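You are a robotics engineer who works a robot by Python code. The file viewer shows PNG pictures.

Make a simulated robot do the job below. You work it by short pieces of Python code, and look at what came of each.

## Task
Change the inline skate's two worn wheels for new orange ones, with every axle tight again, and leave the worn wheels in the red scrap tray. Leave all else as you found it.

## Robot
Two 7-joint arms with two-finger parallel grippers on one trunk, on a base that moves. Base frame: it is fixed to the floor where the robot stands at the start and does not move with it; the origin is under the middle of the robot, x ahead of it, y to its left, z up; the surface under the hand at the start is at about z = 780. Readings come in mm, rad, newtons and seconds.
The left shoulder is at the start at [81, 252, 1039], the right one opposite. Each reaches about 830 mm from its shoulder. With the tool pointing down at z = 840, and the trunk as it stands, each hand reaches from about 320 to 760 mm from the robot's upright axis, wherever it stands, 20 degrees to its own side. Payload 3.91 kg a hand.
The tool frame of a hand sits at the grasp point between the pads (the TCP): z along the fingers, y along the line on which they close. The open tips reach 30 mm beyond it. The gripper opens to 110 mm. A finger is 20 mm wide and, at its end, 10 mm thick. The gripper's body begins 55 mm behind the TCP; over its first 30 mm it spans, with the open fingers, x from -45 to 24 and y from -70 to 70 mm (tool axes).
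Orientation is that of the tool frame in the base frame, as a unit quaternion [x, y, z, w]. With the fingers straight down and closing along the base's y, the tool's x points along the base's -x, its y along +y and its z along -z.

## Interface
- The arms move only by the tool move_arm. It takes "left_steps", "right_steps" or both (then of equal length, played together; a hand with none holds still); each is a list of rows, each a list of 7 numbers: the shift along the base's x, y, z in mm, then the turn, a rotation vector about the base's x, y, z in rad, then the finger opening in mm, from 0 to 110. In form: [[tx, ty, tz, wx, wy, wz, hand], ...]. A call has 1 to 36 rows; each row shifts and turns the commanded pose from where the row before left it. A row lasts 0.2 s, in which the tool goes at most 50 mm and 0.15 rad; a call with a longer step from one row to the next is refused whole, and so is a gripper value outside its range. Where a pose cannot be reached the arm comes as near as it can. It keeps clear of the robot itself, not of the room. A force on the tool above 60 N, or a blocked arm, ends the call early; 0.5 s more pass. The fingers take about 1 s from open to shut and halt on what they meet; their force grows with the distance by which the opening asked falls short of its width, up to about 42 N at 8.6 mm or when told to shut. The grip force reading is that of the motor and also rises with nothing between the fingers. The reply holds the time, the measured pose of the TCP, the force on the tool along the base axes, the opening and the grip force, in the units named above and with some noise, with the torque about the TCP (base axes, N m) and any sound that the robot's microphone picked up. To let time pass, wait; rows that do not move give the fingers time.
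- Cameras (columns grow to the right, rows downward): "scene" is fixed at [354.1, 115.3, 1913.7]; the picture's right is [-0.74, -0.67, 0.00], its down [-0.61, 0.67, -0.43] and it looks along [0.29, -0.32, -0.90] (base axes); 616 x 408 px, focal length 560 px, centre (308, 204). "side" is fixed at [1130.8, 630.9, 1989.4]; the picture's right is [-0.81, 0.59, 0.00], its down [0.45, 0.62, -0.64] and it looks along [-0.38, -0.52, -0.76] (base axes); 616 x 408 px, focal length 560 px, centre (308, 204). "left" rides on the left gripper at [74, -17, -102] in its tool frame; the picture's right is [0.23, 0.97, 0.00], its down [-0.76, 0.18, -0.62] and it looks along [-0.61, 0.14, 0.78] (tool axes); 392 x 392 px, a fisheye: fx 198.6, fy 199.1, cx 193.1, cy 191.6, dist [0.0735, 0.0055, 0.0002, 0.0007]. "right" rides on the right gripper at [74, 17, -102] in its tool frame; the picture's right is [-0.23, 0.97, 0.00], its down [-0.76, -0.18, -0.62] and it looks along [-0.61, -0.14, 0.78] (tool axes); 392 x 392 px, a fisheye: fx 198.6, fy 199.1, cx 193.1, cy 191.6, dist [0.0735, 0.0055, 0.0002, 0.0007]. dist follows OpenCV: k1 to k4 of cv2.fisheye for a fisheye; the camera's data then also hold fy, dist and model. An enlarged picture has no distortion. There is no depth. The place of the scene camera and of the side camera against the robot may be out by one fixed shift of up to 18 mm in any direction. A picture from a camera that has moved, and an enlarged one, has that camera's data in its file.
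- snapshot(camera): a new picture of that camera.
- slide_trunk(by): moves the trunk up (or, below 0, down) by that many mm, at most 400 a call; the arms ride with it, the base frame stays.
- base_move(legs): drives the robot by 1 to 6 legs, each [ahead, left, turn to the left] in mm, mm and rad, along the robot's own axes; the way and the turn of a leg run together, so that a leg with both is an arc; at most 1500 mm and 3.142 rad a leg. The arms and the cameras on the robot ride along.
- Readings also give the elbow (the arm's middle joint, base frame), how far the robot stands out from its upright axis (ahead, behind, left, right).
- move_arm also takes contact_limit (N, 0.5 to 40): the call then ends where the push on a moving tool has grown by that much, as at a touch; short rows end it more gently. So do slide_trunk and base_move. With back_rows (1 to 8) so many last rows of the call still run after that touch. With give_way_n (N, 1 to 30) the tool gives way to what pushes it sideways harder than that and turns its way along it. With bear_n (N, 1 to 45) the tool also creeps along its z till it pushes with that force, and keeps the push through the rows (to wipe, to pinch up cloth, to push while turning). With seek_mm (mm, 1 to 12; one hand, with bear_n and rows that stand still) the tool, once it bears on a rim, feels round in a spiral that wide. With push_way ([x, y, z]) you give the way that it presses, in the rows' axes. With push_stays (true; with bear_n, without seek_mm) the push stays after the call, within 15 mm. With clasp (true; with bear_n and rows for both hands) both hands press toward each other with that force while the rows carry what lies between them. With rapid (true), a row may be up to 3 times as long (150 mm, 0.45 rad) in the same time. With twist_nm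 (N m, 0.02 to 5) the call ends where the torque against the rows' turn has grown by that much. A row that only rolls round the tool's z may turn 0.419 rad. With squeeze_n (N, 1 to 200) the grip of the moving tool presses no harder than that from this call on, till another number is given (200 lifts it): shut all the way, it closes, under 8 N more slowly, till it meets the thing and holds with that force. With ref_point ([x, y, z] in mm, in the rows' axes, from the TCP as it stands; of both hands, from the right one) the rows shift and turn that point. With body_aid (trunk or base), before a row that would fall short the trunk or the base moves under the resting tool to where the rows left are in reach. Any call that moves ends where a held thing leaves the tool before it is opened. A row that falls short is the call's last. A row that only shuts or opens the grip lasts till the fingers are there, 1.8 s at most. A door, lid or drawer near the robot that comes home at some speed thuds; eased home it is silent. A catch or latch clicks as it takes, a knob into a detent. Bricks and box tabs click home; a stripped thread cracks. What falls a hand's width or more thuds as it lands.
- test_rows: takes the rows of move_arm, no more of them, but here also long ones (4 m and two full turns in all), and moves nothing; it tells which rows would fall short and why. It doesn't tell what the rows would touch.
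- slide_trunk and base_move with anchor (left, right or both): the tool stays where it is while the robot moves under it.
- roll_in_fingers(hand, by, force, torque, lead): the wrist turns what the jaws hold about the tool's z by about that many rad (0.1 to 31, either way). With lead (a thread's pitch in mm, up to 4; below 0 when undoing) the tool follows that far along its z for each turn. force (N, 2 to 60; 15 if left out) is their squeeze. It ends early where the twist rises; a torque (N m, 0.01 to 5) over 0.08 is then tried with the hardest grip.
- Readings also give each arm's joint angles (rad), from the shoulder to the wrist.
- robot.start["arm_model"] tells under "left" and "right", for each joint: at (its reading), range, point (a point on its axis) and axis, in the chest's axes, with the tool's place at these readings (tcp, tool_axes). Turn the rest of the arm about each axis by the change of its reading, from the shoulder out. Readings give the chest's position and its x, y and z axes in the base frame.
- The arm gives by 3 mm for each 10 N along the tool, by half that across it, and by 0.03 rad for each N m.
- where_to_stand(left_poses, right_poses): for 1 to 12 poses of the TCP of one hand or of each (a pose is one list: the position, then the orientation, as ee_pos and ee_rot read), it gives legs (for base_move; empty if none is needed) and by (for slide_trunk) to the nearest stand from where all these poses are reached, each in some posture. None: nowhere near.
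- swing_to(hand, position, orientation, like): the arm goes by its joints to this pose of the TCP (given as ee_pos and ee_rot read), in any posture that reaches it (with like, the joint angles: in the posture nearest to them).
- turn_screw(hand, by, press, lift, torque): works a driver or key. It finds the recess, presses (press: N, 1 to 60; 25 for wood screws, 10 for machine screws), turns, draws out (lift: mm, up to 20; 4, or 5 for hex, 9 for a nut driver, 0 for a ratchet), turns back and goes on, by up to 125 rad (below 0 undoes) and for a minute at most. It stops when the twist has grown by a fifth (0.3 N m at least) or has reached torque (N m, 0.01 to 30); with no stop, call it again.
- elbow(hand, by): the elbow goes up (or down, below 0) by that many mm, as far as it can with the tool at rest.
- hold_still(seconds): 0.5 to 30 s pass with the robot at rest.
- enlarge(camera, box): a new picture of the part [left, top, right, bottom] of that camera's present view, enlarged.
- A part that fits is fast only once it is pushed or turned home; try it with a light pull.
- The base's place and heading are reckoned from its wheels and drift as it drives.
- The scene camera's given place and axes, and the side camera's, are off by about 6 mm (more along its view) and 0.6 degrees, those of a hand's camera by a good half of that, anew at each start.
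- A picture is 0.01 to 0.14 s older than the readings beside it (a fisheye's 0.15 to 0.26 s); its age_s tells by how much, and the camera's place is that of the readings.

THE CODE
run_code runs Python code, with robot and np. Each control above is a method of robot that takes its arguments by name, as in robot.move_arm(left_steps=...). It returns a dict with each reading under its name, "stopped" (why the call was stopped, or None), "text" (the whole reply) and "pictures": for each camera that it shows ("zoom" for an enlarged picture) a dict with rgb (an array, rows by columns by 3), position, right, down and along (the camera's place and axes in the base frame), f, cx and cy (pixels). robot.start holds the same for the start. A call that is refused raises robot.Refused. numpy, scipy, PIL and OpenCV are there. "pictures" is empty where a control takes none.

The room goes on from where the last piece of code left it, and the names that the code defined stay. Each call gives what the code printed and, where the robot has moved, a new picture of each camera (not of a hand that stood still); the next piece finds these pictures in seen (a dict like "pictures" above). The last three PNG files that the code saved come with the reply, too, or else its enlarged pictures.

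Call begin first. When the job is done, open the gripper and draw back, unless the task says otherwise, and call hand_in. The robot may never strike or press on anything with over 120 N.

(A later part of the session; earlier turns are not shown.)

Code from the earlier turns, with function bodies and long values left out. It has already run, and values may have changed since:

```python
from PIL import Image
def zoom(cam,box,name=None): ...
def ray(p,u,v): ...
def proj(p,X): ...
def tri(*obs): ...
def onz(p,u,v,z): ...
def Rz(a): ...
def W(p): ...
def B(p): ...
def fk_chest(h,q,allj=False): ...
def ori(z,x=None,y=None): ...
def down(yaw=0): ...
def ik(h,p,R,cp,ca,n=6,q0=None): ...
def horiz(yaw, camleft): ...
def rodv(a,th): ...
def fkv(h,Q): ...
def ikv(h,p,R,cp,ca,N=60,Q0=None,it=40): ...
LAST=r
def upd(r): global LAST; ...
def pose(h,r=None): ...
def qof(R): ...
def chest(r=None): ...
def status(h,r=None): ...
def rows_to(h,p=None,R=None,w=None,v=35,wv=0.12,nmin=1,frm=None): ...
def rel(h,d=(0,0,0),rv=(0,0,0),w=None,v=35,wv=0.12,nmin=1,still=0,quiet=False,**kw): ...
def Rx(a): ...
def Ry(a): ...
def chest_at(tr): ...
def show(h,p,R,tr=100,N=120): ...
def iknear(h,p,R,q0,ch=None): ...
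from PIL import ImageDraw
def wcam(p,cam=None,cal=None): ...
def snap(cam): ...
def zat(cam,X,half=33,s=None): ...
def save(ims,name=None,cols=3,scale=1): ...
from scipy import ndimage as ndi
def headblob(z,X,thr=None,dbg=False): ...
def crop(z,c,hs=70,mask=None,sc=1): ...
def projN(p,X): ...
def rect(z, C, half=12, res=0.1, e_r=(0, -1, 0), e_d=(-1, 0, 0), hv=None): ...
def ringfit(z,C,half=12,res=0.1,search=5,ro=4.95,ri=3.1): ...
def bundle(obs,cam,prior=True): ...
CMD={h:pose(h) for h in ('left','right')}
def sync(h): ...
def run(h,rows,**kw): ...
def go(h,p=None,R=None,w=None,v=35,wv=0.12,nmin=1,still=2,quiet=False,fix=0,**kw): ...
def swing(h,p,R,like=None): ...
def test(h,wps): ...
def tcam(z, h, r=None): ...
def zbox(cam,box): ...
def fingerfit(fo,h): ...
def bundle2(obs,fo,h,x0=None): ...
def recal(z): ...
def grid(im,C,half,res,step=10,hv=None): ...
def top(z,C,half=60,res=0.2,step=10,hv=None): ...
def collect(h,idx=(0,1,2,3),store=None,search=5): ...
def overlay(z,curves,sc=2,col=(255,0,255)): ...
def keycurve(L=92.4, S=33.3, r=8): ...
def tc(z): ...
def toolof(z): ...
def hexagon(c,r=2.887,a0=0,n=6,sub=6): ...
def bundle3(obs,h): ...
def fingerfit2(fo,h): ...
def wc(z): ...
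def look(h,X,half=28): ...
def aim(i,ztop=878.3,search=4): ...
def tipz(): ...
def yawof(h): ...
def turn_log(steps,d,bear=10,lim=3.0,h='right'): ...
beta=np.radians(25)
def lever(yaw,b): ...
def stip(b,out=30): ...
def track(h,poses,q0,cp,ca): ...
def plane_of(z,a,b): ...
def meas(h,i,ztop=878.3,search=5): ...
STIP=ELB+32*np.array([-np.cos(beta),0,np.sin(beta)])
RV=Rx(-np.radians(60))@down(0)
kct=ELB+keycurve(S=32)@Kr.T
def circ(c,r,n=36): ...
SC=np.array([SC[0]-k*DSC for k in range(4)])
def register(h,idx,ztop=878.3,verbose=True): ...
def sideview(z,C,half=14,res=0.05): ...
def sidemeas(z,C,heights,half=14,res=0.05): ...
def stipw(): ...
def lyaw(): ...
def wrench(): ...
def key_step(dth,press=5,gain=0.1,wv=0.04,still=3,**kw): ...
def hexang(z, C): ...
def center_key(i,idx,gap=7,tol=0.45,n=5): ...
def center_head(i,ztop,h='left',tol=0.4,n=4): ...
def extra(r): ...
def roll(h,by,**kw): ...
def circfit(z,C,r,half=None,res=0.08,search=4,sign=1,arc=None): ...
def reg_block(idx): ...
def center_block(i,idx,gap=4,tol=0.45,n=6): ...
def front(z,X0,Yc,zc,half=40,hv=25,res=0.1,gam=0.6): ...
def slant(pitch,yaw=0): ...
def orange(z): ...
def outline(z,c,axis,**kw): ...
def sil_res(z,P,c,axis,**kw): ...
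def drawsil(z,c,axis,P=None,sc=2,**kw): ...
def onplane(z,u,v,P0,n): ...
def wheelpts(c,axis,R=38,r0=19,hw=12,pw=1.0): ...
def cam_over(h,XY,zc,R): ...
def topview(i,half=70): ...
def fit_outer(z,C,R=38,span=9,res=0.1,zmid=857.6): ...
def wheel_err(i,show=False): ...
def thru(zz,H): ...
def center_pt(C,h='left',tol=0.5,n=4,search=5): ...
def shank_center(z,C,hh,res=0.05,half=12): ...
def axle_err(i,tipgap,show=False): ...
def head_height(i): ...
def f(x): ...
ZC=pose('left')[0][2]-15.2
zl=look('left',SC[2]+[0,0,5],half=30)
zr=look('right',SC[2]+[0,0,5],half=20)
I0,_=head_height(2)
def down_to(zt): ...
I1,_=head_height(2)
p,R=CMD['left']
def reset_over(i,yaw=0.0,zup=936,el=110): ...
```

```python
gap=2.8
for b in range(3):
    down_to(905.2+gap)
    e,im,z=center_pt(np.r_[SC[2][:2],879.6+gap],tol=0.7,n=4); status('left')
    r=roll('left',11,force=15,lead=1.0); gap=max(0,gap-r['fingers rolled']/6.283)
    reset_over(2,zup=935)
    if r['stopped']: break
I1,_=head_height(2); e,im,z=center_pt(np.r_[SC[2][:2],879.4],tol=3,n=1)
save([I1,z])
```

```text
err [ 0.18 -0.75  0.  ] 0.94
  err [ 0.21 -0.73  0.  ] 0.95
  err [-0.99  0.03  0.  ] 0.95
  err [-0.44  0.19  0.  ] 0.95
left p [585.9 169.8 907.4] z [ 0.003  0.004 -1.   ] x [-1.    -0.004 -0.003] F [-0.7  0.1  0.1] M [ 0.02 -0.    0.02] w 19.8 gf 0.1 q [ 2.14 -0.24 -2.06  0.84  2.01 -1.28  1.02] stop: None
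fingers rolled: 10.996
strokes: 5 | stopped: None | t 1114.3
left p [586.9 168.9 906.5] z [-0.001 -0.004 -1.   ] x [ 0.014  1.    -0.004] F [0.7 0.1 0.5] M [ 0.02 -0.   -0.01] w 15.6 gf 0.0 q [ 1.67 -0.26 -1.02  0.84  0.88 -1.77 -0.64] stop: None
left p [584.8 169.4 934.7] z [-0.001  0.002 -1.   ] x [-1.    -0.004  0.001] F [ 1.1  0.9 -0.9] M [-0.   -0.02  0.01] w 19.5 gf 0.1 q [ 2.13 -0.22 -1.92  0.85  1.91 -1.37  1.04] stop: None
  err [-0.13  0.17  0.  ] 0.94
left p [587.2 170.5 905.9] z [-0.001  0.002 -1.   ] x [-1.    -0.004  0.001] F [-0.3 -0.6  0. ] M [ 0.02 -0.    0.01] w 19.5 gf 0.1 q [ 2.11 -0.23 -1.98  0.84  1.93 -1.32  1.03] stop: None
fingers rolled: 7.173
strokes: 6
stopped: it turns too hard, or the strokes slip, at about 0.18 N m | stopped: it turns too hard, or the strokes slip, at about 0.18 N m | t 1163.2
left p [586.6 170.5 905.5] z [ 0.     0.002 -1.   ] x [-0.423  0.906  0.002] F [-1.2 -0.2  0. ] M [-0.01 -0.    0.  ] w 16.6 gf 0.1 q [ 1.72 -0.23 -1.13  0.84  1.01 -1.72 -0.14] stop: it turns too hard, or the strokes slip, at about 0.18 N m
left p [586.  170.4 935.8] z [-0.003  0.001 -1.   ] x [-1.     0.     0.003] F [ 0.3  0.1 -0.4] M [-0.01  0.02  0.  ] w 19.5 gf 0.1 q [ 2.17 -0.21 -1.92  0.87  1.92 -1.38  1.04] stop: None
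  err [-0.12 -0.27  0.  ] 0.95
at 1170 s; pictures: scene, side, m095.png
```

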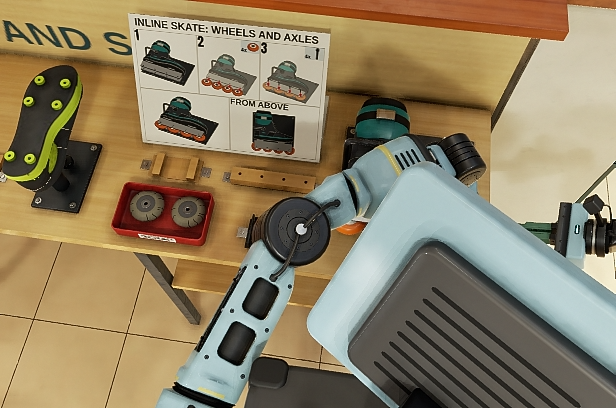

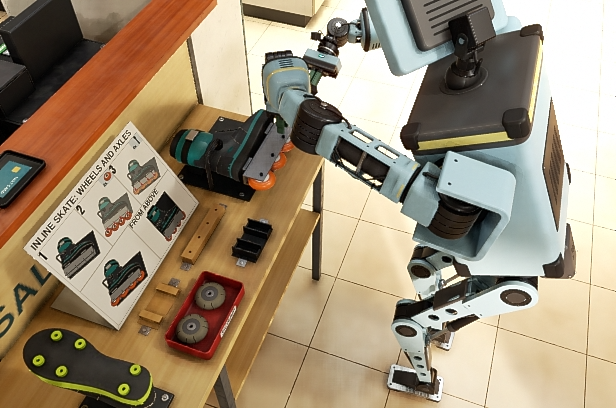

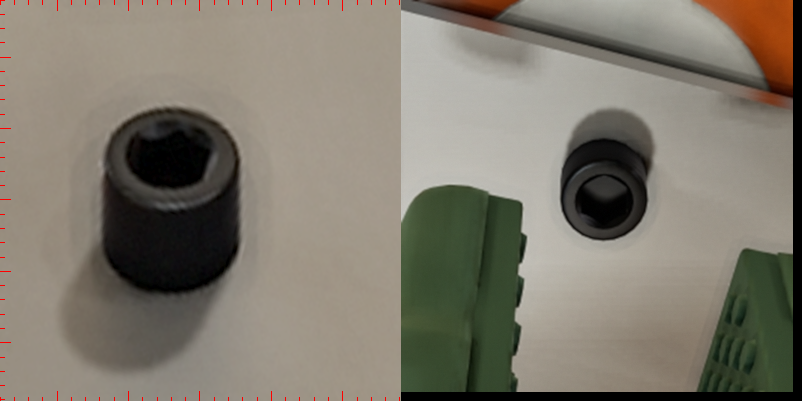

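```python
def hexangle(h,i):
    z=look(h,SC[i],half=14); X,uv,im,sc=ringfit(z,SC[i],half=9,search=3)
    Cf=X+[0,0,-3.2]; res=0.02; im=rect(z,Cf,half=5,res=res); g=ndi.gaussian_filter(np.log(im.astype(float).mean(2)+10),3); c0=(g.shape[0]-1)/2
    best=None
    for a in np.radians(np.arange(0,60,1.0)):
        nn=a+np.pi/6+np.arange(6)*np.pi/3; s_=np.linspace(-1.1,1.1,9)
        for ap in (2.45,2.55,2.65):
          for ox in (-0.2,0,0.2):
            for oy in (-0.2,0,0.2):
                v=[]
                for dd in (-0.2,0.15):
                    px=ox+(ap+dd)*np.cos(nn)[:,None]-s_*np.sin(nn)[:,None]; py=oy+(ap+dd)*np.sin(nn)[:,None]+s_*np.cos(nn)[:,None]
                    v.append(ndi.map_coordinates(g,[c0-px/res,c0-py/res],order=1).mean())
                if best is None or v[0]-v[1]>best[0]: best=(v[0]-v[1],a,ap,ox,oy)
    I=Image.fromarray(np.clip(im.astype(float)**0.5*255**0.5*1.3,0,255).astype(np.uint8)); d=ImageDraw.Draw(I); _,a,ap,ox,oy=best
    for k in range(6):
        px=ox+ap/np.cos(np.pi/6)*np.cos(a+k*np.pi/3); py=oy+ap/np.cos(np.pi/6)*np.sin(a+k*np.pi/3); d.ellipse([c0-py/res-3,c0-px/res-3,c0-py/res+3,c0-px/res+3],fill=(255,0,0))
    print(i,'corner at %.3f rad'%a,np.round(best,2),'cam off',(z['position']-X)[:2].round(1)); return a,I
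R90=down(np.pi/2); HX={}; ims=[]
for i in (2,1,0):
    go('left',cam_over('left',SC[i][:2],1045,R90),R90,still=3,quiet=True); HX[i],I=hexangle('left',i); ims.append(I)
save(ims)
```

```text
2 corner at 0.244 rad [1.24 0.24 2.65 0.   0.  ] cam off [1.2 1.7]
1 corner at 1.030 rad [1.19 1.03 2.65 0.   0.  ] cam off [1.2 0.1]
0 corner at 0.314 rad [0.94 0.31 2.55 0.   0.  ] cam off [0. 1.]
at 1176 s; pictures: scene, left, side, m096.png
```

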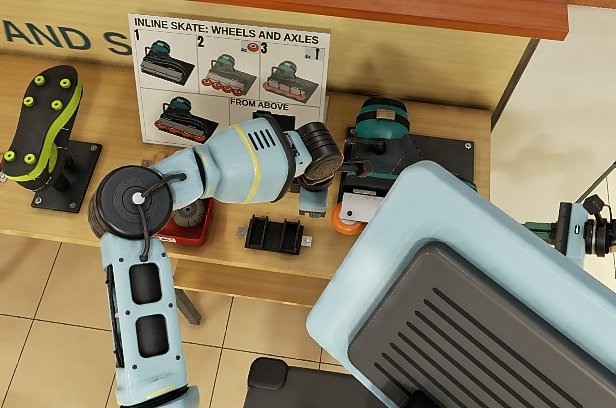

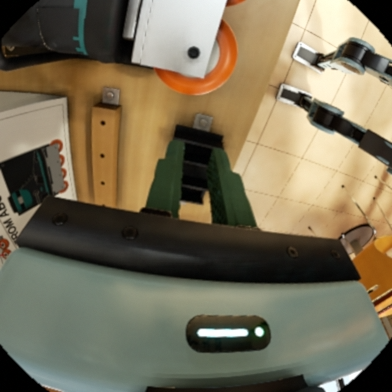

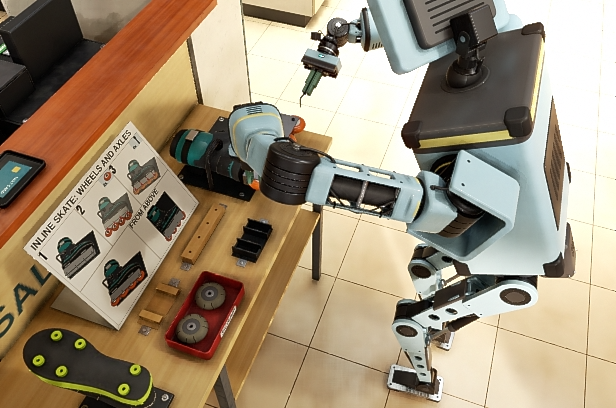

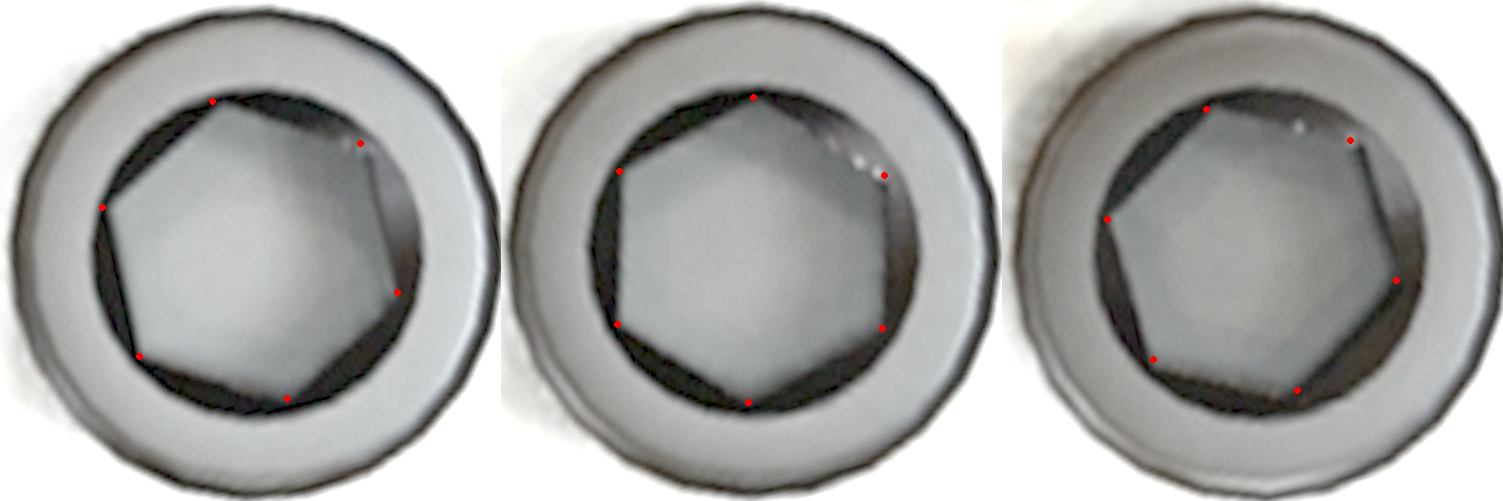

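```python
go('left',[610,470,975],down(0),still=0,quiet=True)
go('left',[620,470,965],RV,still=0,quiet=True); go('left',[630,450,950],RV,w=60)
def kp(i,yaw,dz=0): R=lever(yaw,beta); return (SC[i]+[0,0,dz]-R@STIP,R)
r=test('right',[([540,60,1000],lever(1.0,beta)),kp(0,0.7,70),kp(0,0.31,40),kp(0,0.31),kp(0,0),kp(0,-0.3)])
```

```text
left p [629.5 450.7 950.6] z [ 0.001 -0.868 -0.497] x [-1.    -0.002  0.001] F [0.5 0.2 0.3] M [-0.    0.01 -0.04] w 59.5 gf 0.0 q [ 1.78  0.79 -1.49  1.24  2.49 -1.08  0.13] stop: None
every row is in reach
at 1183 s; pictures: scene, left, side
```

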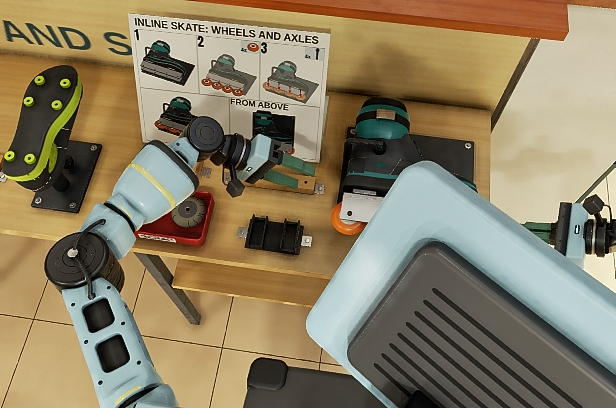

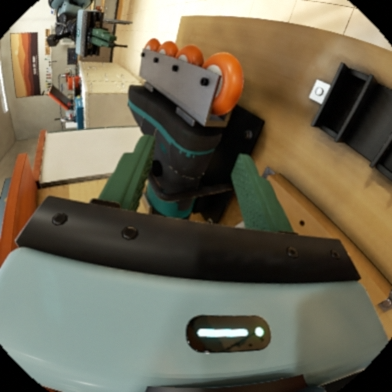

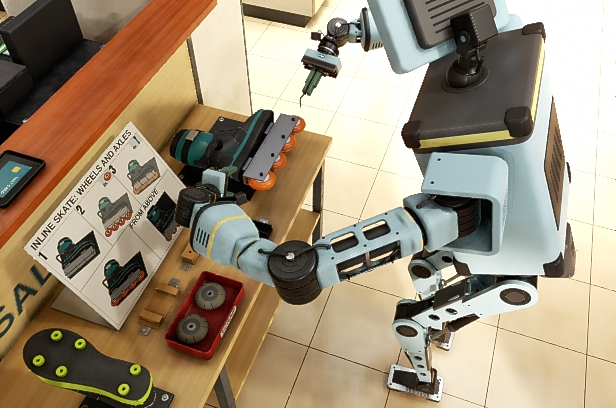

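```python
go('right',[540,60,1000],lever(1.0,beta),still=0,quiet=True)
go('right',*kp(0,0.7,70),still=0,quiet=True); go('right',*kp(0,0.31,40),still=2); go('right',*kp(0,0.31,18),v=10,still=3,fix=1)
zr=look('right',SC[0]+[0,0,25],half=35)
e=center_key(0,(1,2))
zl=look('left',SC[0]+[0,0,3],half=22); I,er=sideview(zl,SC[0]+[0,0,3],res=0.07); print(sidemeas(zl,SC[0]+[0,0,3],[-5,10]))
save([overlay(tc(zr),[kct],sc=1),I])
```

```text
right p [541.4 293.3 979.5] z [ 0.73   0.531 -0.431] x [0.355 0.244 0.902] F [ 0.4  0.4 -0.8] M [-0.01 -0.   -0.02] w 4.0 gf 42.0 q [ 1.55  0.46 -1.35  2.07 -2.86  1.07  1.05] stop: None
right p [543.  291.1 977.9] z [ 0.732  0.527 -0.432] x [0.359 0.242 0.902] F [ 0.3  0.3 -0.6] M [-0.01 -0.02 -0.01] w 4.0 gf 42.1 q [ 1.59  0.46 -1.39  2.08 -2.86  1.07  1.1 ] stop: None
weak 2 0.1751330067941789
  err [ -0.82   3.64 -54.45]
weak 2 0.1806061243031638
  err [  0.19   3.74 -53.34]
weak 2 0.22102229517313832
  err [ -3.17   3.8  -41.04]
weak 2 0.20623272949086965
  err [ -1.07   4.79 -37.01]
  err [ -2.14   4.94 -28.37]
(array([[-0.65 ,  9.7  ],
       [-0.625,  0.45 ]]), array([-0.99 , -0.142,  0.   ]))
at 1192 s; pictures: scene, right, side, m097.png
```

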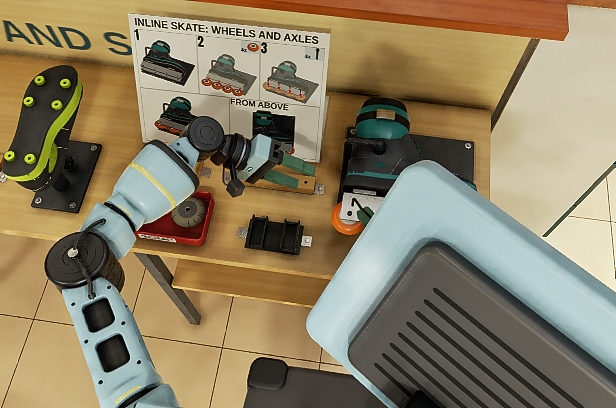

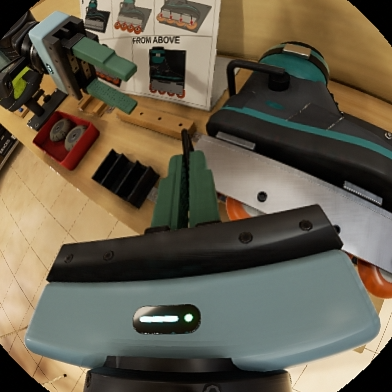

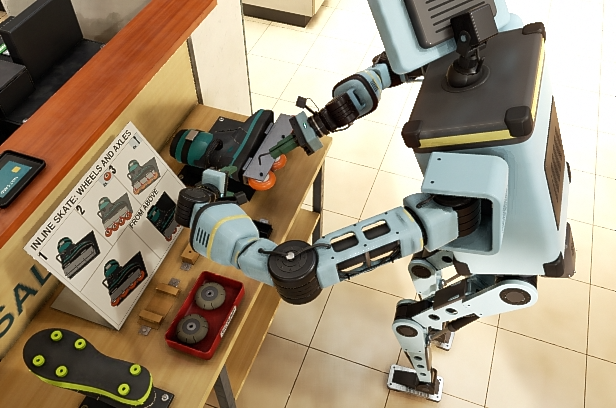

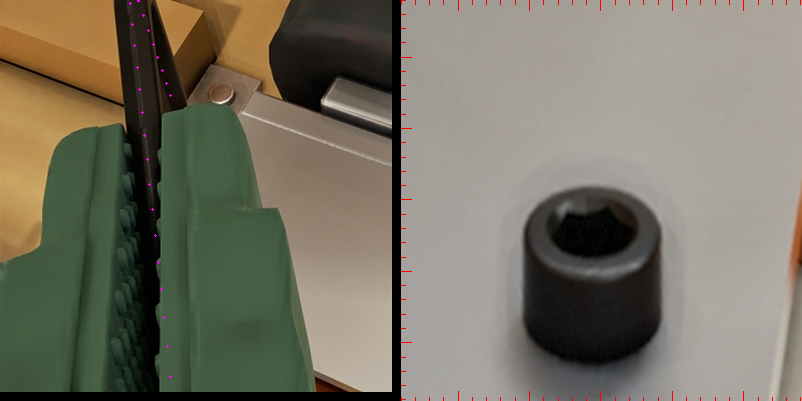

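```python
status('right'); print(stipw()); sync('right')
rel('right',[-15,-10,40],v=10,still=1)
sync('right'); go('right',[520,130,1040],lever(np.radians(60),beta))
R=lever(np.radians(30),beta); p=np.array([530,150,1040.])
a=iknear('right',p,R,[1.8,0.9,-1.45,2.3,0.45,-1.0,-1.95]); print(a)
swing('right',p,R,a[1])
r=test('right',[kp(0,0.31,70),kp(0,0.31),kp(0,0),kp(0,-0.3)])
```

```text
right p [545.3 291.9 952.7] z [ 0.714  0.524 -0.465] x [0.387 0.258 0.885] F [-0.6  0.3  0.1] M [0.01 0.04 0.  ] w 4.0 gf 42.0 q [ 1.43  0.44 -1.28  2.03 -2.86  1.06  0.95] stop: None
[592.955 327.031 913.369]
right p [529.5 280.6 993.2] z [ 0.717  0.524 -0.459] x [0.383 0.255 0.888] F [-0.7  0.  -0.5] M [-0.01 -0.01  0.02] w 4.0 gf 41.6 q [ 1.48  0.46 -1.23  2.14 -2.78  1.16  0.94] stop: None
right p [ 520.8  129.8 1039.3] z [ 0.449  0.787 -0.424] x [0.212 0.367 0.906] F [0.4 0.4 1.2] M [-0.02  0.    0.  ] w 4.0 gf 41.8 q [ 1.71  1.08 -1.29  2.15 -1.64  0.52 -0.06] stop: None
(np.float64(0.1754024288835221), array([ 1.841,  0.913, -1.462,  2.338,  0.475, -0.972, -1.968]), array([ 296.668, -232.755, 1107.713]))
Traceback (most recent call last):
  File "code121", line 6, in <module>
    swing('right',p,R,a[1])
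    ~~~~~^^^^^^^^^^^^^^^^^^
  File "code17", line 32, in swing
    r=_sw(h,p,R,like); sync(h); return r
  File "code11", line 8, in swing
    r=upd(robot.swing_to(**kw)); status(h);
          ~~~~~~~~~~~~~~^^^^^^
Refused: it found no way there; nothing moved
at 1195 s; pictures: scene, right, side
```

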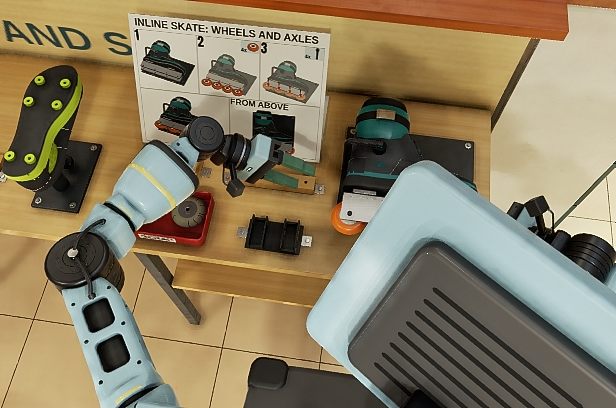

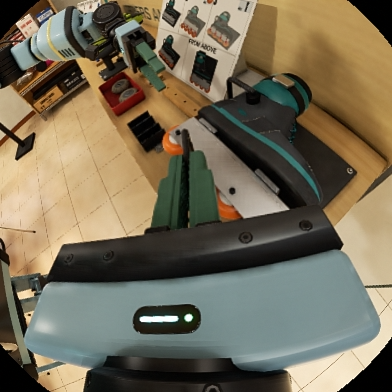

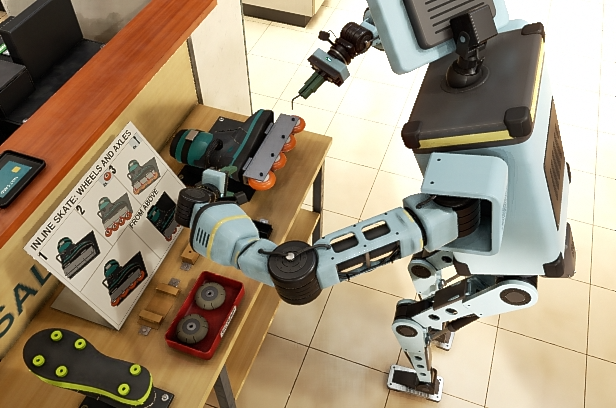

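```python
def fkw(h,q):
    cp,ca=chest(); T,O=fk_chest(h,q); R=ca@O; U,_,Vt=np.linalg.svd(R); return cp+ca@T,U@Vt
q0=np.array(LAST['right_joint angles'])
for q in ([1.85,1.0,-1.35,2.15,0.2,0.3,-1.9],[1.85,0.92,-1.42,2.25,0.4,-0.9,-1.95]):
    for t in np.linspace(0,1,5):
        p,R=fkw('right',q0+t*(np.array(q)-q0)); print(p.round(0),(p+R@STIP).round(0))
    q0=np.array(q)
for q in ([1.85,1.0,-1.35,2.15,0.2,0.3,-1.9],[1.85,0.92,-1.42,2.25,0.4,-0.9,-1.95]):
    p,R=fkw('right',q); swing('right',p,R,q)
r=test('right',[kp(0,0.31,90),kp(0,0.31),kp(0,0),kp(0,-0.3)])
```

```text
[ 520.  130. 1039.] [ 550.  183. 1002.]
[ 489.  160. 1068.] [ 508.  222. 1039.]
[ 469.  180. 1107.] [ 481.  248. 1090.]
[ 462.  190. 1149.] [ 472.  261. 1144.]
[ 467.  194. 1184.] [ 479.  264. 1189.]
[ 467.  194. 1184.] [ 479.  264. 1189.]
[ 506.  194. 1165.] [ 535.  259. 1165.]
[ 538.  183. 1138.] [ 580.  240. 1130.]
[ 559.  163. 1107.] [ 612.  207. 1088.]
[ 569.  135. 1073.] [ 627.  164. 1044.]
right p [ 466.1  194.3 1183. ] z [0.156 0.973 0.171] x [-0.159 -0.147  0.976] F [-0.3 -0.1  0.2] M [ 0.03  0.02 -0.04] w 4.0 gf 41.2 q [ 1.84  1.   -1.35  2.15  0.19  0.3  -1.89] stop: None
right p [ 569.6  134.  1075.6] z [ 0.848  0.433 -0.304] x [0.265 0.15  0.953] F [-0.5 -0.  -0.7] M [-0.    0.01  0.  ] w 4.0 gf 42.4 q [ 1.82  0.92 -1.4   2.25  0.39 -0.9  -1.96] stop: None
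every row is in reach
at 1202 s; pictures: scene, right, side
```

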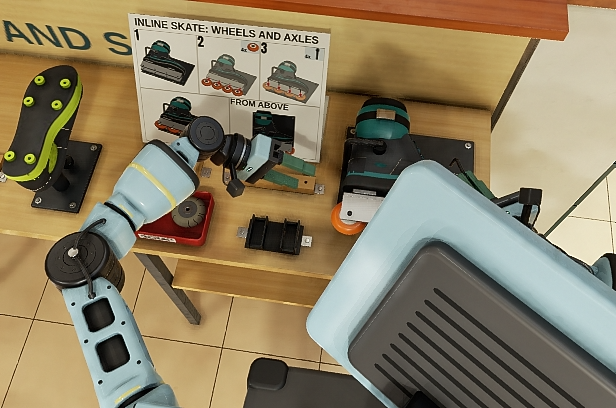

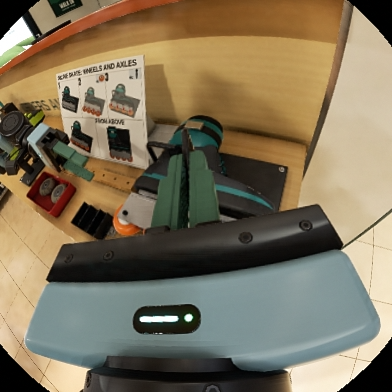

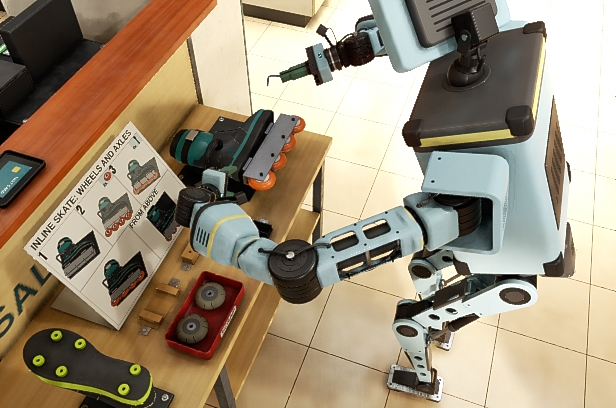

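```python
go('right',*kp(0,0.31,90),still=2); go('right',*kp(0,0.31,18),v=12,still=3,fix=1)
assert np.linalg.norm(stipw()-SC[0]-[0,0,18])<4 and abs(lyaw()-0.31)<0.03
zr=look('right',SC[0]+[0,0,25],half=35)
e=center_key(0,(1,2))
zl=look('left',SC[0]+[0,0,3],half=22); I,er=sideview(zl,SC[0]+[0,0,3],res=0.07); print(sidemeas(zl,SC[0]+[0,0,3],[-5,10]))
save([overlay(tc(zr),[kct],sc=1),I])
```

```text
right p [ 532.9  310.6 1005.7] z [ 0.862  0.277 -0.425] x [0.405 0.129 0.905] F [-0.2 -0.1 -0.3] M [0. 0. 0.] w 4.0 gf 42.4 q [ 1.72  0.27 -1.5   2.06  0.2  -1.5  -1.75] stop: None
right p [534.3 312.  934.4] z [ 0.862  0.277 -0.425] x [0.405 0.129 0.905] F [ 0.6 -0.   0.1] M [ 0.04  0.02 -0.01] w 4.0 gf 42.1 q [ 1.63  0.27 -1.61  1.99  0.04 -1.41 -1.67] stop: None
  err [ -0.95   0.46 -11.1 ]
  err [-0.28  0.3  -2.27]
  err [-0.49  0.64 -0.69]
  err [ 0.04 -0.02  0.4 ]
(array([[-0.7  ,  9.7  ],
       [-0.375,  5.45 ]]), array([-0.99 , -0.142,  0.   ]))
at 1209 s; pictures: scene, right, side, m098.png
```

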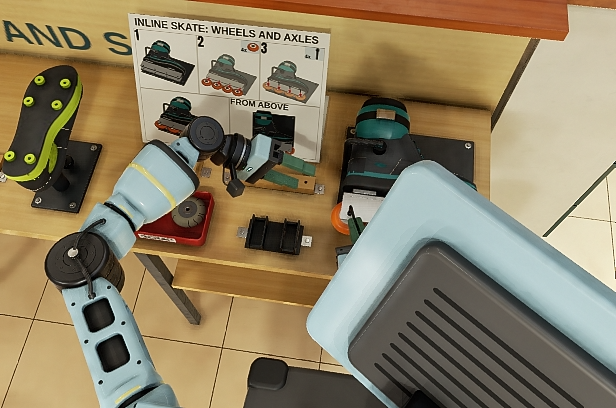

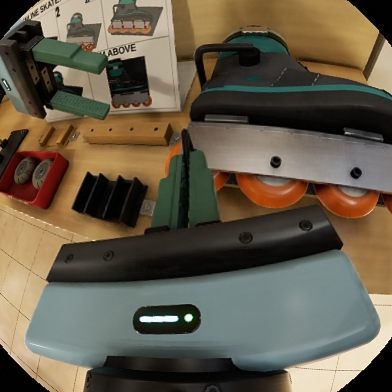

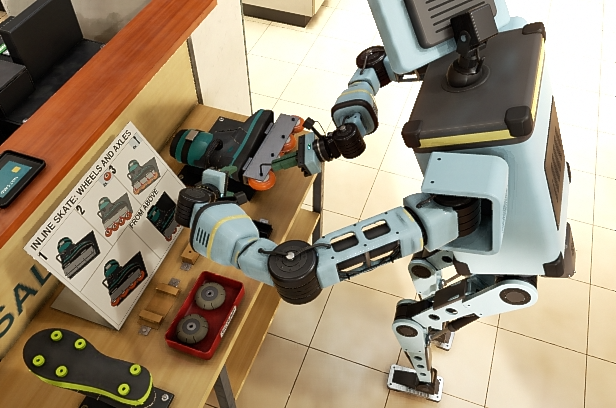

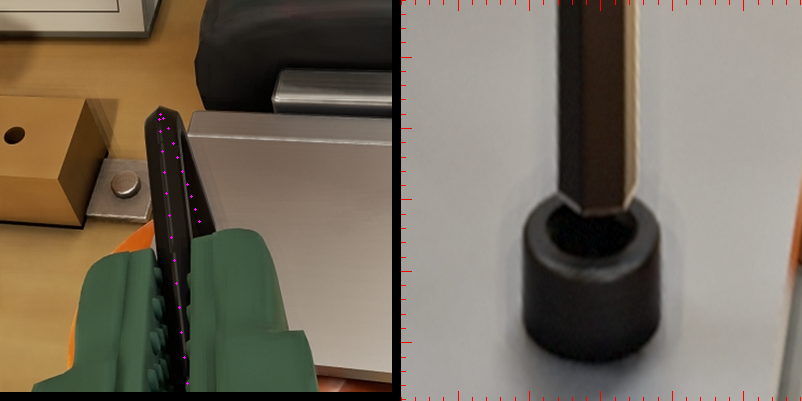

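```python
z_before=stipw()[2]
rel('right',[0.3,0,-8],v=0.7,still=2,contact_limit=4); key_step(0); key_step(0); print('sank',z_before-stipw()[2],stipw())
zl=look('left',SC[0]+[0,0,3],half=22); I,er=sideview(zl,SC[0]+[0,0,3],res=0.07); save([I])
LT1=[]
if z_before-stipw()[2]>5:
    for k in range(12):
        T,r=key_step(-0.035); LT1.append((lyaw(),T))
        if abs(T)>0.85 or r['right_width']>5.5 or r['stopped']: break
```

```text
right p [534.  312.2 916.2] z [ 0.865  0.274 -0.421] x [0.401 0.129 0.907] F [-0.  -1.8  2.9] M [-0.01 -0.15 -0.14] w 4.0 gf 41.6 q [ 1.6   0.27 -1.64  1.96 -0.   -1.39 -1.65] stop: None
yaw 0.307 T 0.04 Mxy [0.05 0.03] F [-0.4 -3.6  5. ] tip [592.2 330.7 879.7] w 4.0
yaw 0.310 T -0.04 Mxy [-0.01  0.13] F [ 1.1 -0.7  5. ] tip [592.1 330.7 879.7] w 4.0
sank 6.550707732494516 [592.086 330.728 879.665]
yaw 0.273 T -0.08 Mxy [ 0.01 -0.09] F [-0.8 -0.6  3.8] tip [591.9 330.6 880.3] w 4.0
yaw 0.235 T -0.02 Mxy [-0.01  0.05] F [ 0.6 -1.6  3.7] tip [591.1 331.1 879.6] w 4.0
yaw 0.204 T 0.00 Mxy [0.02 0.01] F [ 0.1 -1.5  4.4] tip [591.5 330.2 879.3] w 4.0
yaw 0.170 T 0.03 Mxy [-0.05  0.04] F [ 0.4 -0.8  4.9] tip [591.8 329.  880.4] w 4.0
yaw 0.139 T 0.18 Mxy [0.02 0.12] F [ 0.5 -1.2  4.6] tip [591.4 330.7 879.9] w 4.0
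yaw 0.103 T 0.29 Mxy [0.04 0.14] F [ 2.4 -1.6  4.5] tip [590.9 330.9 878.6] w 4.0
yaw 0.071 T 0.25 Mxy [-0.04  0.17] F [ 2.4 -0.3  4.3] tip [591.5 329.4 880.2] w 4.0
yaw 0.038 T 0.33 Mxy [-0.    0.23] F [ 0.4 -0.8  5.7] tip [591.8 329.7 879.4] w 4.0
yaw 0.004 T 0.35 Mxy [0.05 0.16] F [ 1.4 -1.7  5.3] tip [591.3 330.4 880.4] w 4.0
yaw -0.028 T 0.49 Mxy [0.1  0.17] F [-1.1 -1.9  5.5] tip [592.2 330.3 879. ] w 4.0
yaw -0.063 T 0.44 Mxy [0.14 0.13] F [-0.5 -2.   5.8] tip [592.2 329.4 880.1] w 4.0
yaw -0.098 T 0.37 Mxy [-0.01  0.13] F [-0.1  0.6  4.8] tip [590.  330.1 879.6] w 4.0
at 1225 s; pictures: scene, right, side, m099.png
```

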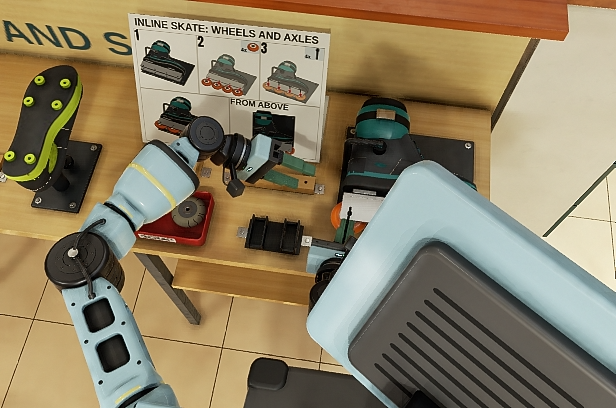

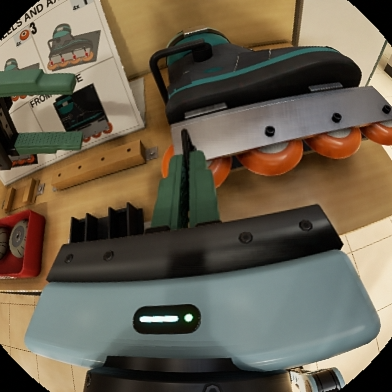

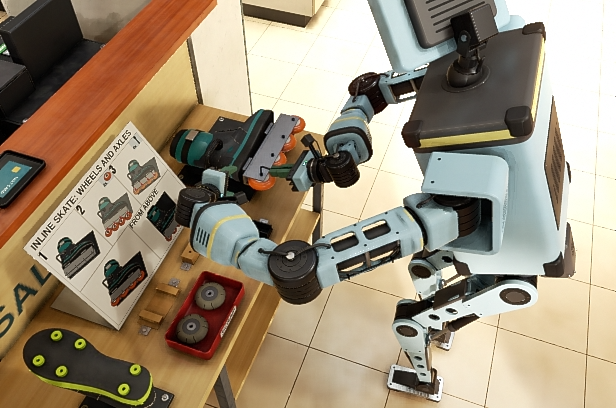

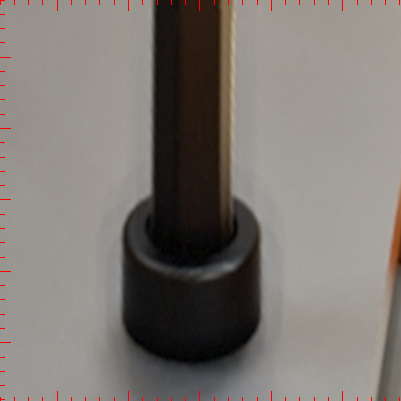

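```python
import inspect
print(status('right')); print(status('left')); print(lyaw(), stipw())
```

```text
right p [529.2 336.1 915.9] z [ 0.904 -0.089 -0.419] x [ 0.417 -0.04   0.908] F [-0.1  0.6  4.8] M [-0.02 -0.16  0.41] w 4.0 gf 42.3 q [ 1.52 -0.01 -1.58  1.73 -0.06 -1.8  -1.54] stop: None
None
left p [629.9 451.4 950.8] z [ 0.003 -0.868 -0.497] x [-1.    -0.002 -0.001] F [1.2 0.9 0.1] M [-0.01  0.01  0.  ] w 59.5 gf 0.2 q [ 1.78  0.79 -1.49  1.24  2.49 -1.08  0.12] stop: None
None
-0.09793083582176589 [590.038 330.069 879.609]
at 1225 s; pictures: none, as the robot has not moved
```

```python
for k in range(5):
    T,r=key_step(-0.035)
    if r['stopped'] or T>0.75: print(r['stopped']); break
status('right')
```

```text
yaw -0.129 T 0.49 Mxy [0.05 0.3 ] F [ 0.8 -0.9  5.1] tip [591.4 329.3 879.8] w 4.1
yaw -0.167 T 0.53 Mxy [0.09 0.26] F [-1.4 -1.7  5.3] tip [591.8 331.3 879.2] w 4.0
yaw -0.188 T 1.38 Mxy [0.28 0.43] F [-3.1 -7.6  6.6] tip [591.8 329.4 880.1] w 4.1
None
right p [531.9 341.  916.6] z [ 0.89  -0.171 -0.422] x [ 0.416 -0.076  0.906] F [-3.1 -7.6  6.6] M [-0.07  0.14  0.89] w 4.1 gf 42.3 q [ 1.52 -0.08 -1.57  1.65 -0.07 -1.87 -1.52] stop: None
at 1228 s; pictures: scene, right, side
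```

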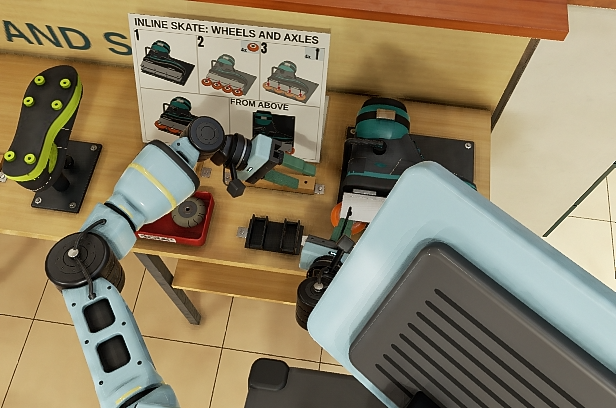

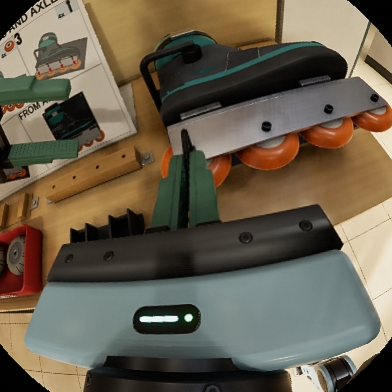

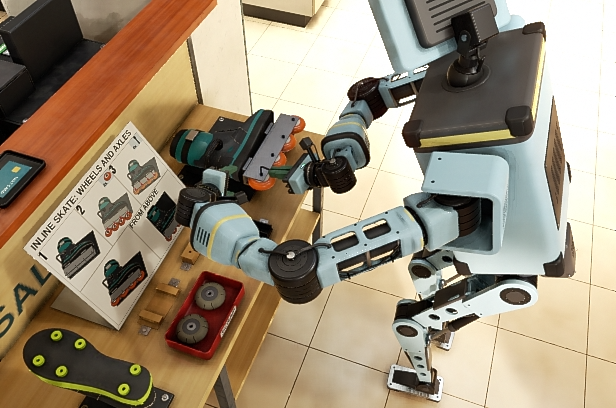

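```python
for k in range(5):
    T,r=key_step(0.025,press=2)
    if T<0.08: break
T,r=key_step(0.01,press=0)
status('right')
```

```text
yaw -0.177 T 0.51 Mxy [0.02 0.18] F [0.3 0.3 2.8] tip [592.  329.7 880.1] w 4.1
yaw -0.158 T 0.07 Mxy [-0.02  0.13] F [1.3 2.7 2.4] tip [592.1 330.6 879.7] w 4.0
yaw -0.158 T -0.01 Mxy [-0.05  0.01] F [-2.4  2.   2.9] tip [592.1 330.4 879.8] w 4.0
right p [531.8 340.  916.2] z [ 0.896 -0.143 -0.421] x [ 0.416 -0.067  0.907] F [-2.4  2.   2.9] M [-0.01 -0.08  0.09] w 4.0 gf 41.6 q [ 1.52 -0.05 -1.57  1.68 -0.06 -1.84 -1.52] stop: None
at 1230 s; pictures: scene, side
```

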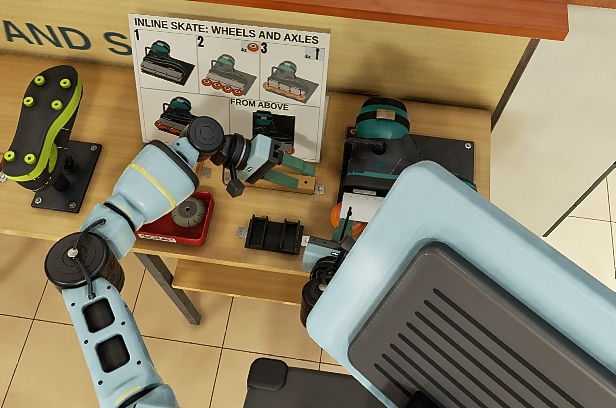

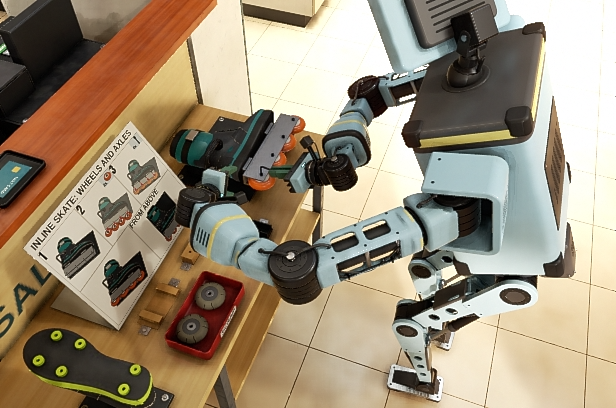

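```python
T,r=key_step(0.04,press=0)
T,r=key_step(0.0,press=0)
rel('right',[0,0,12],v=2,contact_limit=8,still=1)
print(stipw())
```

```text
yaw -0.110 T -0.02 Mxy [-0.04 -0.05] F [ 0.5  3.  -0.7] tip [591.9 329.7 879.5] w 4.0
yaw -0.110 T 0.01 Mxy [0.01 0.02] F [1.  2.1 0.5] tip [591.9 329.7 879.5] w 4.0
right p [530.5 336.5 926.7] z [ 0.901 -0.107 -0.42 ] x [ 0.417 -0.051  0.908] F [-0.5  0.6  0. ] M [ 0.01 -0.02  0.  ] w 4.0 gf 42.0 q [ 1.54 -0.02 -1.56  1.73 -0.05 -1.84 -1.55] stop: None
[591.159 329.308 890.367]
at 1234 s; pictures: scene, right, side
```

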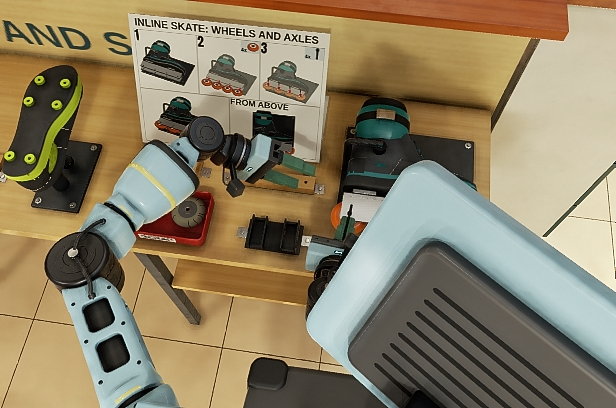

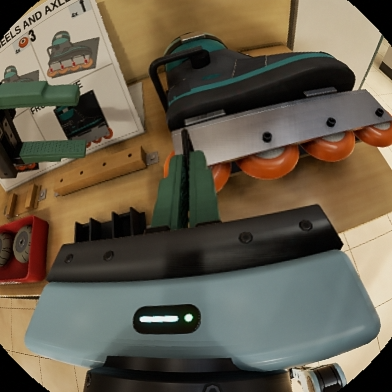

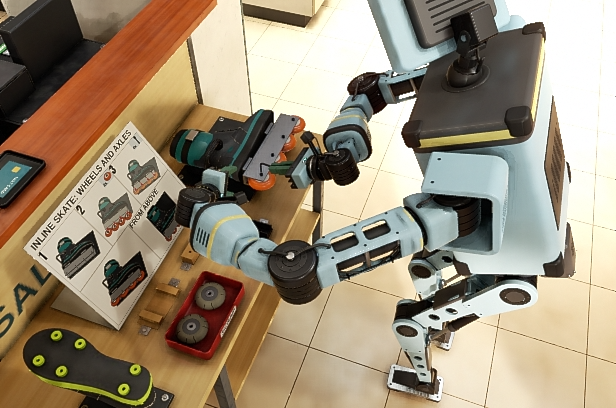

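```python
rel('right',[0,0,25],v=10)
print(test('right',[kp(2,0.244,36),kp(2,0.244,18),kp(2,0.244,0),kp(2,-0.25,0)]))
go('right',*kp(2,0.244,36))
go('right',*kp(2,0.244,18),v=10)
e=center_key(2,(0,1,3))
print(stipw(),lyaw())
```

```text
right p [531.6 335.7 952.3] z [ 0.901 -0.107 -0.42 ] x [ 0.417 -0.051  0.908] F [-0.   0.5 -0.5] M [-0.01 -0.    0.  ] w 4.0 gf 41.4 q [ 1.57 -0.02 -1.52  1.76 -0.02 -1.87 -1.58] stop: None
every row is in reach
{'stopped': None, 'text': 'every row is in reach', 'every row is in reach': '', 'pictures': {}}
right p [527.3 154.3 952.4] z [ 0.878  0.216 -0.426] x [0.414 0.1   0.905] F [ 0.2 -0.6  0.3] M [ 0.   -0.01 -0.02] w 4.0 gf 41.5 q [ 1.61  0.75 -1.54  2.3   0.06 -1.31 -1.7 ] stop: None
right p [528.6 154.2 933.2] z [ 0.876  0.222 -0.428] x [0.415 0.102 0.904] F [-0.3 -0.1 -0.3] M [ 0.02 -0.    0.02] w 4.0 gf 42.1 q [ 1.57  0.75 -1.57  2.27  0.01 -1.28 -1.69] stop: None
  err [-1.06  2.51 -8.98]
  err [ 0.62 -0.18 -2.37]
  err [ 0.51 -1.3  -0.15]
  err [ 0.28  0.5  -0.13]
  err [ 0.35  0.33 -0.12]
[588.691 171.473 886.536] 0.24659651015306785
at 1242 s; pictures: scene, right, side, 1033_zoom.png, 1034_zoom.png, 1035_zoom.png
```

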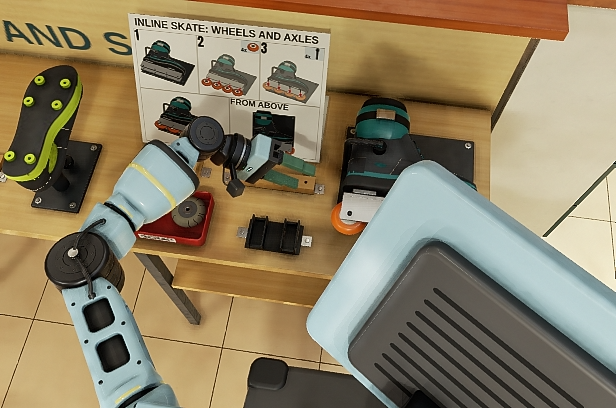

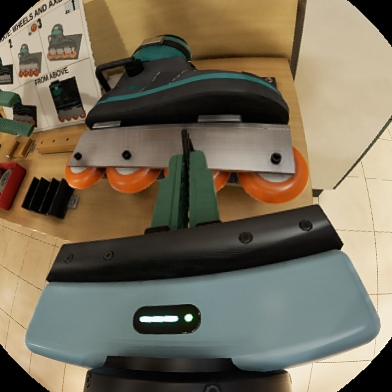

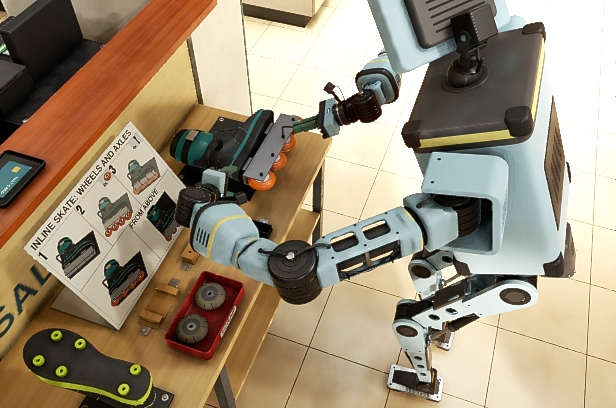

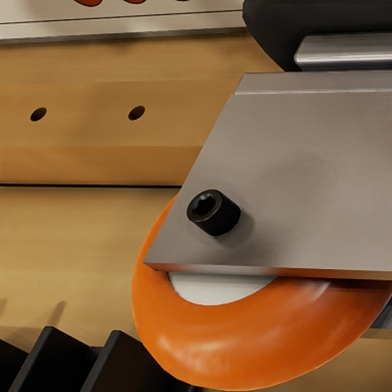

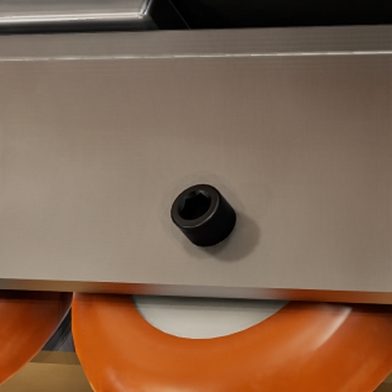

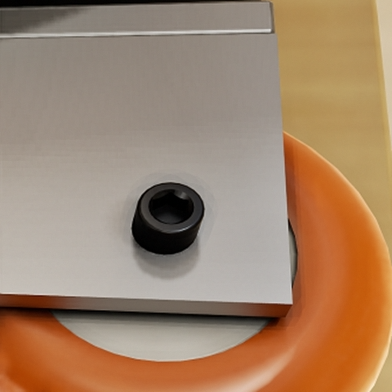

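```python
r=rel('right',[0.2,0.2,-9],v=0.7,contact_limit=4)
print(stipw())
key_step(0); key_step(0)
z=look('left',SC[2],half=14); save([z['rgb']])
```

```text
right p [527.  155.5 916. ] z [ 0.88   0.218 -0.421] x [0.409 0.102 0.907] F [-0.5 -0.4  3.7] M [ 0.02 -0.19 -0.06] w 4.0 gf 41.8 q [ 1.53  0.74 -1.58  2.24 -0.05 -1.26 -1.67] stop: None
[586.261 170.197 879.561]
yaw 0.240 T -0.01 Mxy [-0.02  0.01] F [-0.9 -0.8  3.9] tip [586.4 170.  879.6] w 4.0
yaw 0.240 T 0.02 Mxy [-0.02  0.05] F [ 0.1 -0.7  4. ] tip [586.4 170.  879.6] w 4.0
at 1247 s; pictures: scene, right, side, m100.png
```

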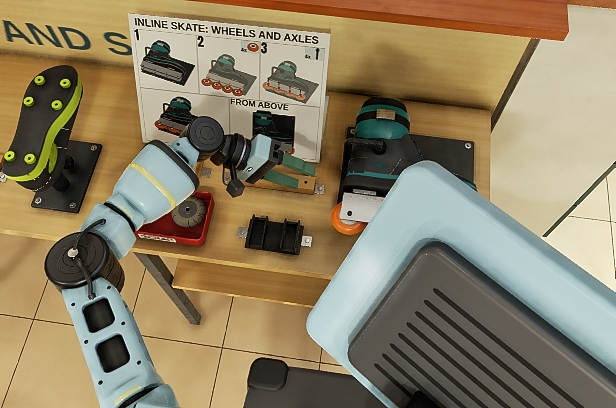

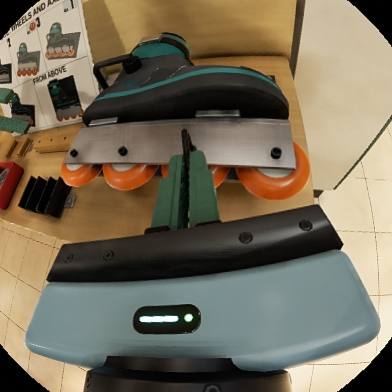

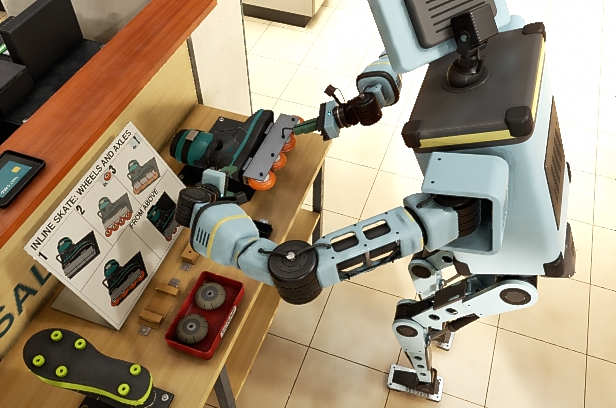

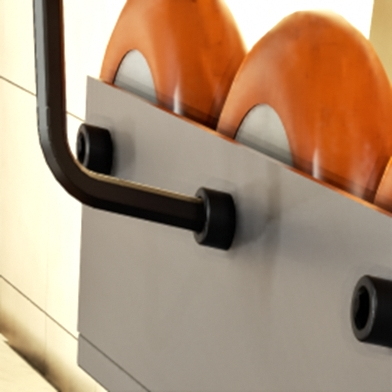

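```python
for k in range(16):
    T,r=key_step(-0.035)
    if r['stopped'] or T>0.75: print(r['stopped']); break
status('right')
```

```text
yaw 0.205 T -0.06 Mxy [-0.04  0.06] F [-0.4 -0.3  4.1] tip [586.3 170.8 881.2] w 4.0
yaw 0.174 T -0.02 Mxy [-0.01 -0.03] F [-1.2  0.1  2.6] tip [586.7 170.1 879.3] w 4.0
yaw 0.139 T 0.02 Mxy [-0.01 -0.08] F [-0.7 -0.6  2.5] tip [587.2 170.2 879.6] w 4.0
yaw 0.109 T 0.03 Mxy [-0.   -0.02] F [-0.3 -1.2  4.7] tip [586.8 170.  880. ] w 4.0
yaw 0.074 T 0.19 Mxy [0.01 0.04] F [ 0.3 -1.3  3.9] tip [585.7 171.1 880.2] w 4.0
yaw 0.038 T 0.18 Mxy [-0.02  0.18] F [-0.1 -1.2  5. ] tip [587.1 170.8 880.7] w 4.0
yaw 0.007 T 0.26 Mxy [-0.01  0.16] F [ 0.1 -1.3  4.1] tip [586.2 169.8 879.2] w 4.0
yaw -0.034 T 0.27 Mxy [0.01 0.21] F [ 0.4 -1.1  5.8] tip [585.8 169.  879. ] w 4.0
yaw -0.062 T 0.34 Mxy [0.03 0.22] F [ 0.  -2.3  5.9] tip [587.4 169.5 880.2] w 4.0
yaw -0.101 T 0.40 Mxy [0.08 0.25] F [-2.  -2.8  7.2] tip [586.5 169.8 880. ] w 4.0
yaw -0.131 T 0.41 Mxy [0.15 0.25] F [-0.9 -3.4  6.7] tip [586.3 170.2 879.2] w 4.0
yaw -0.166 T 0.36 Mxy [0.11 0.14] F [-2.2 -2.4  5.6] tip [587.4 169.8 878.5] w 4.0
yaw -0.200 T 0.43 Mxy [0.06 0.23] F [ 0.9 -0.6  5.6] tip [587.5 169.4 879.2] w 4.0
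yaw -0.233 T 0.51 Mxy [0.04 0.2 ] F [-0.4 -0.7  4.6] tip [587.3 169.7 879.1] w 4.0
yaw -0.265 T 0.49 Mxy [0.05 0.31] F [ 0.6 -0.5  5.1] tip [586.4 170.7 879.9] w 4.1
yaw -0.297 T 0.72 Mxy [0.15 0.11] F [-0.2 -2.1  4.2] tip [587.2 169.2 878.3] w 4.1
right p [528.9 187.1 914.8] z [ 0.867 -0.266 -0.422] x [ 0.404 -0.123  0.907] F [-0.2 -2.1  4.2] M [-0.   -0.13  0.6 ] w 4.1 gf 42.6 q [ 1.47  0.34 -1.51  2.03 -0.1  -1.93 -1.52] stop: None
at 1261 s; pictures: scene, right, side
```

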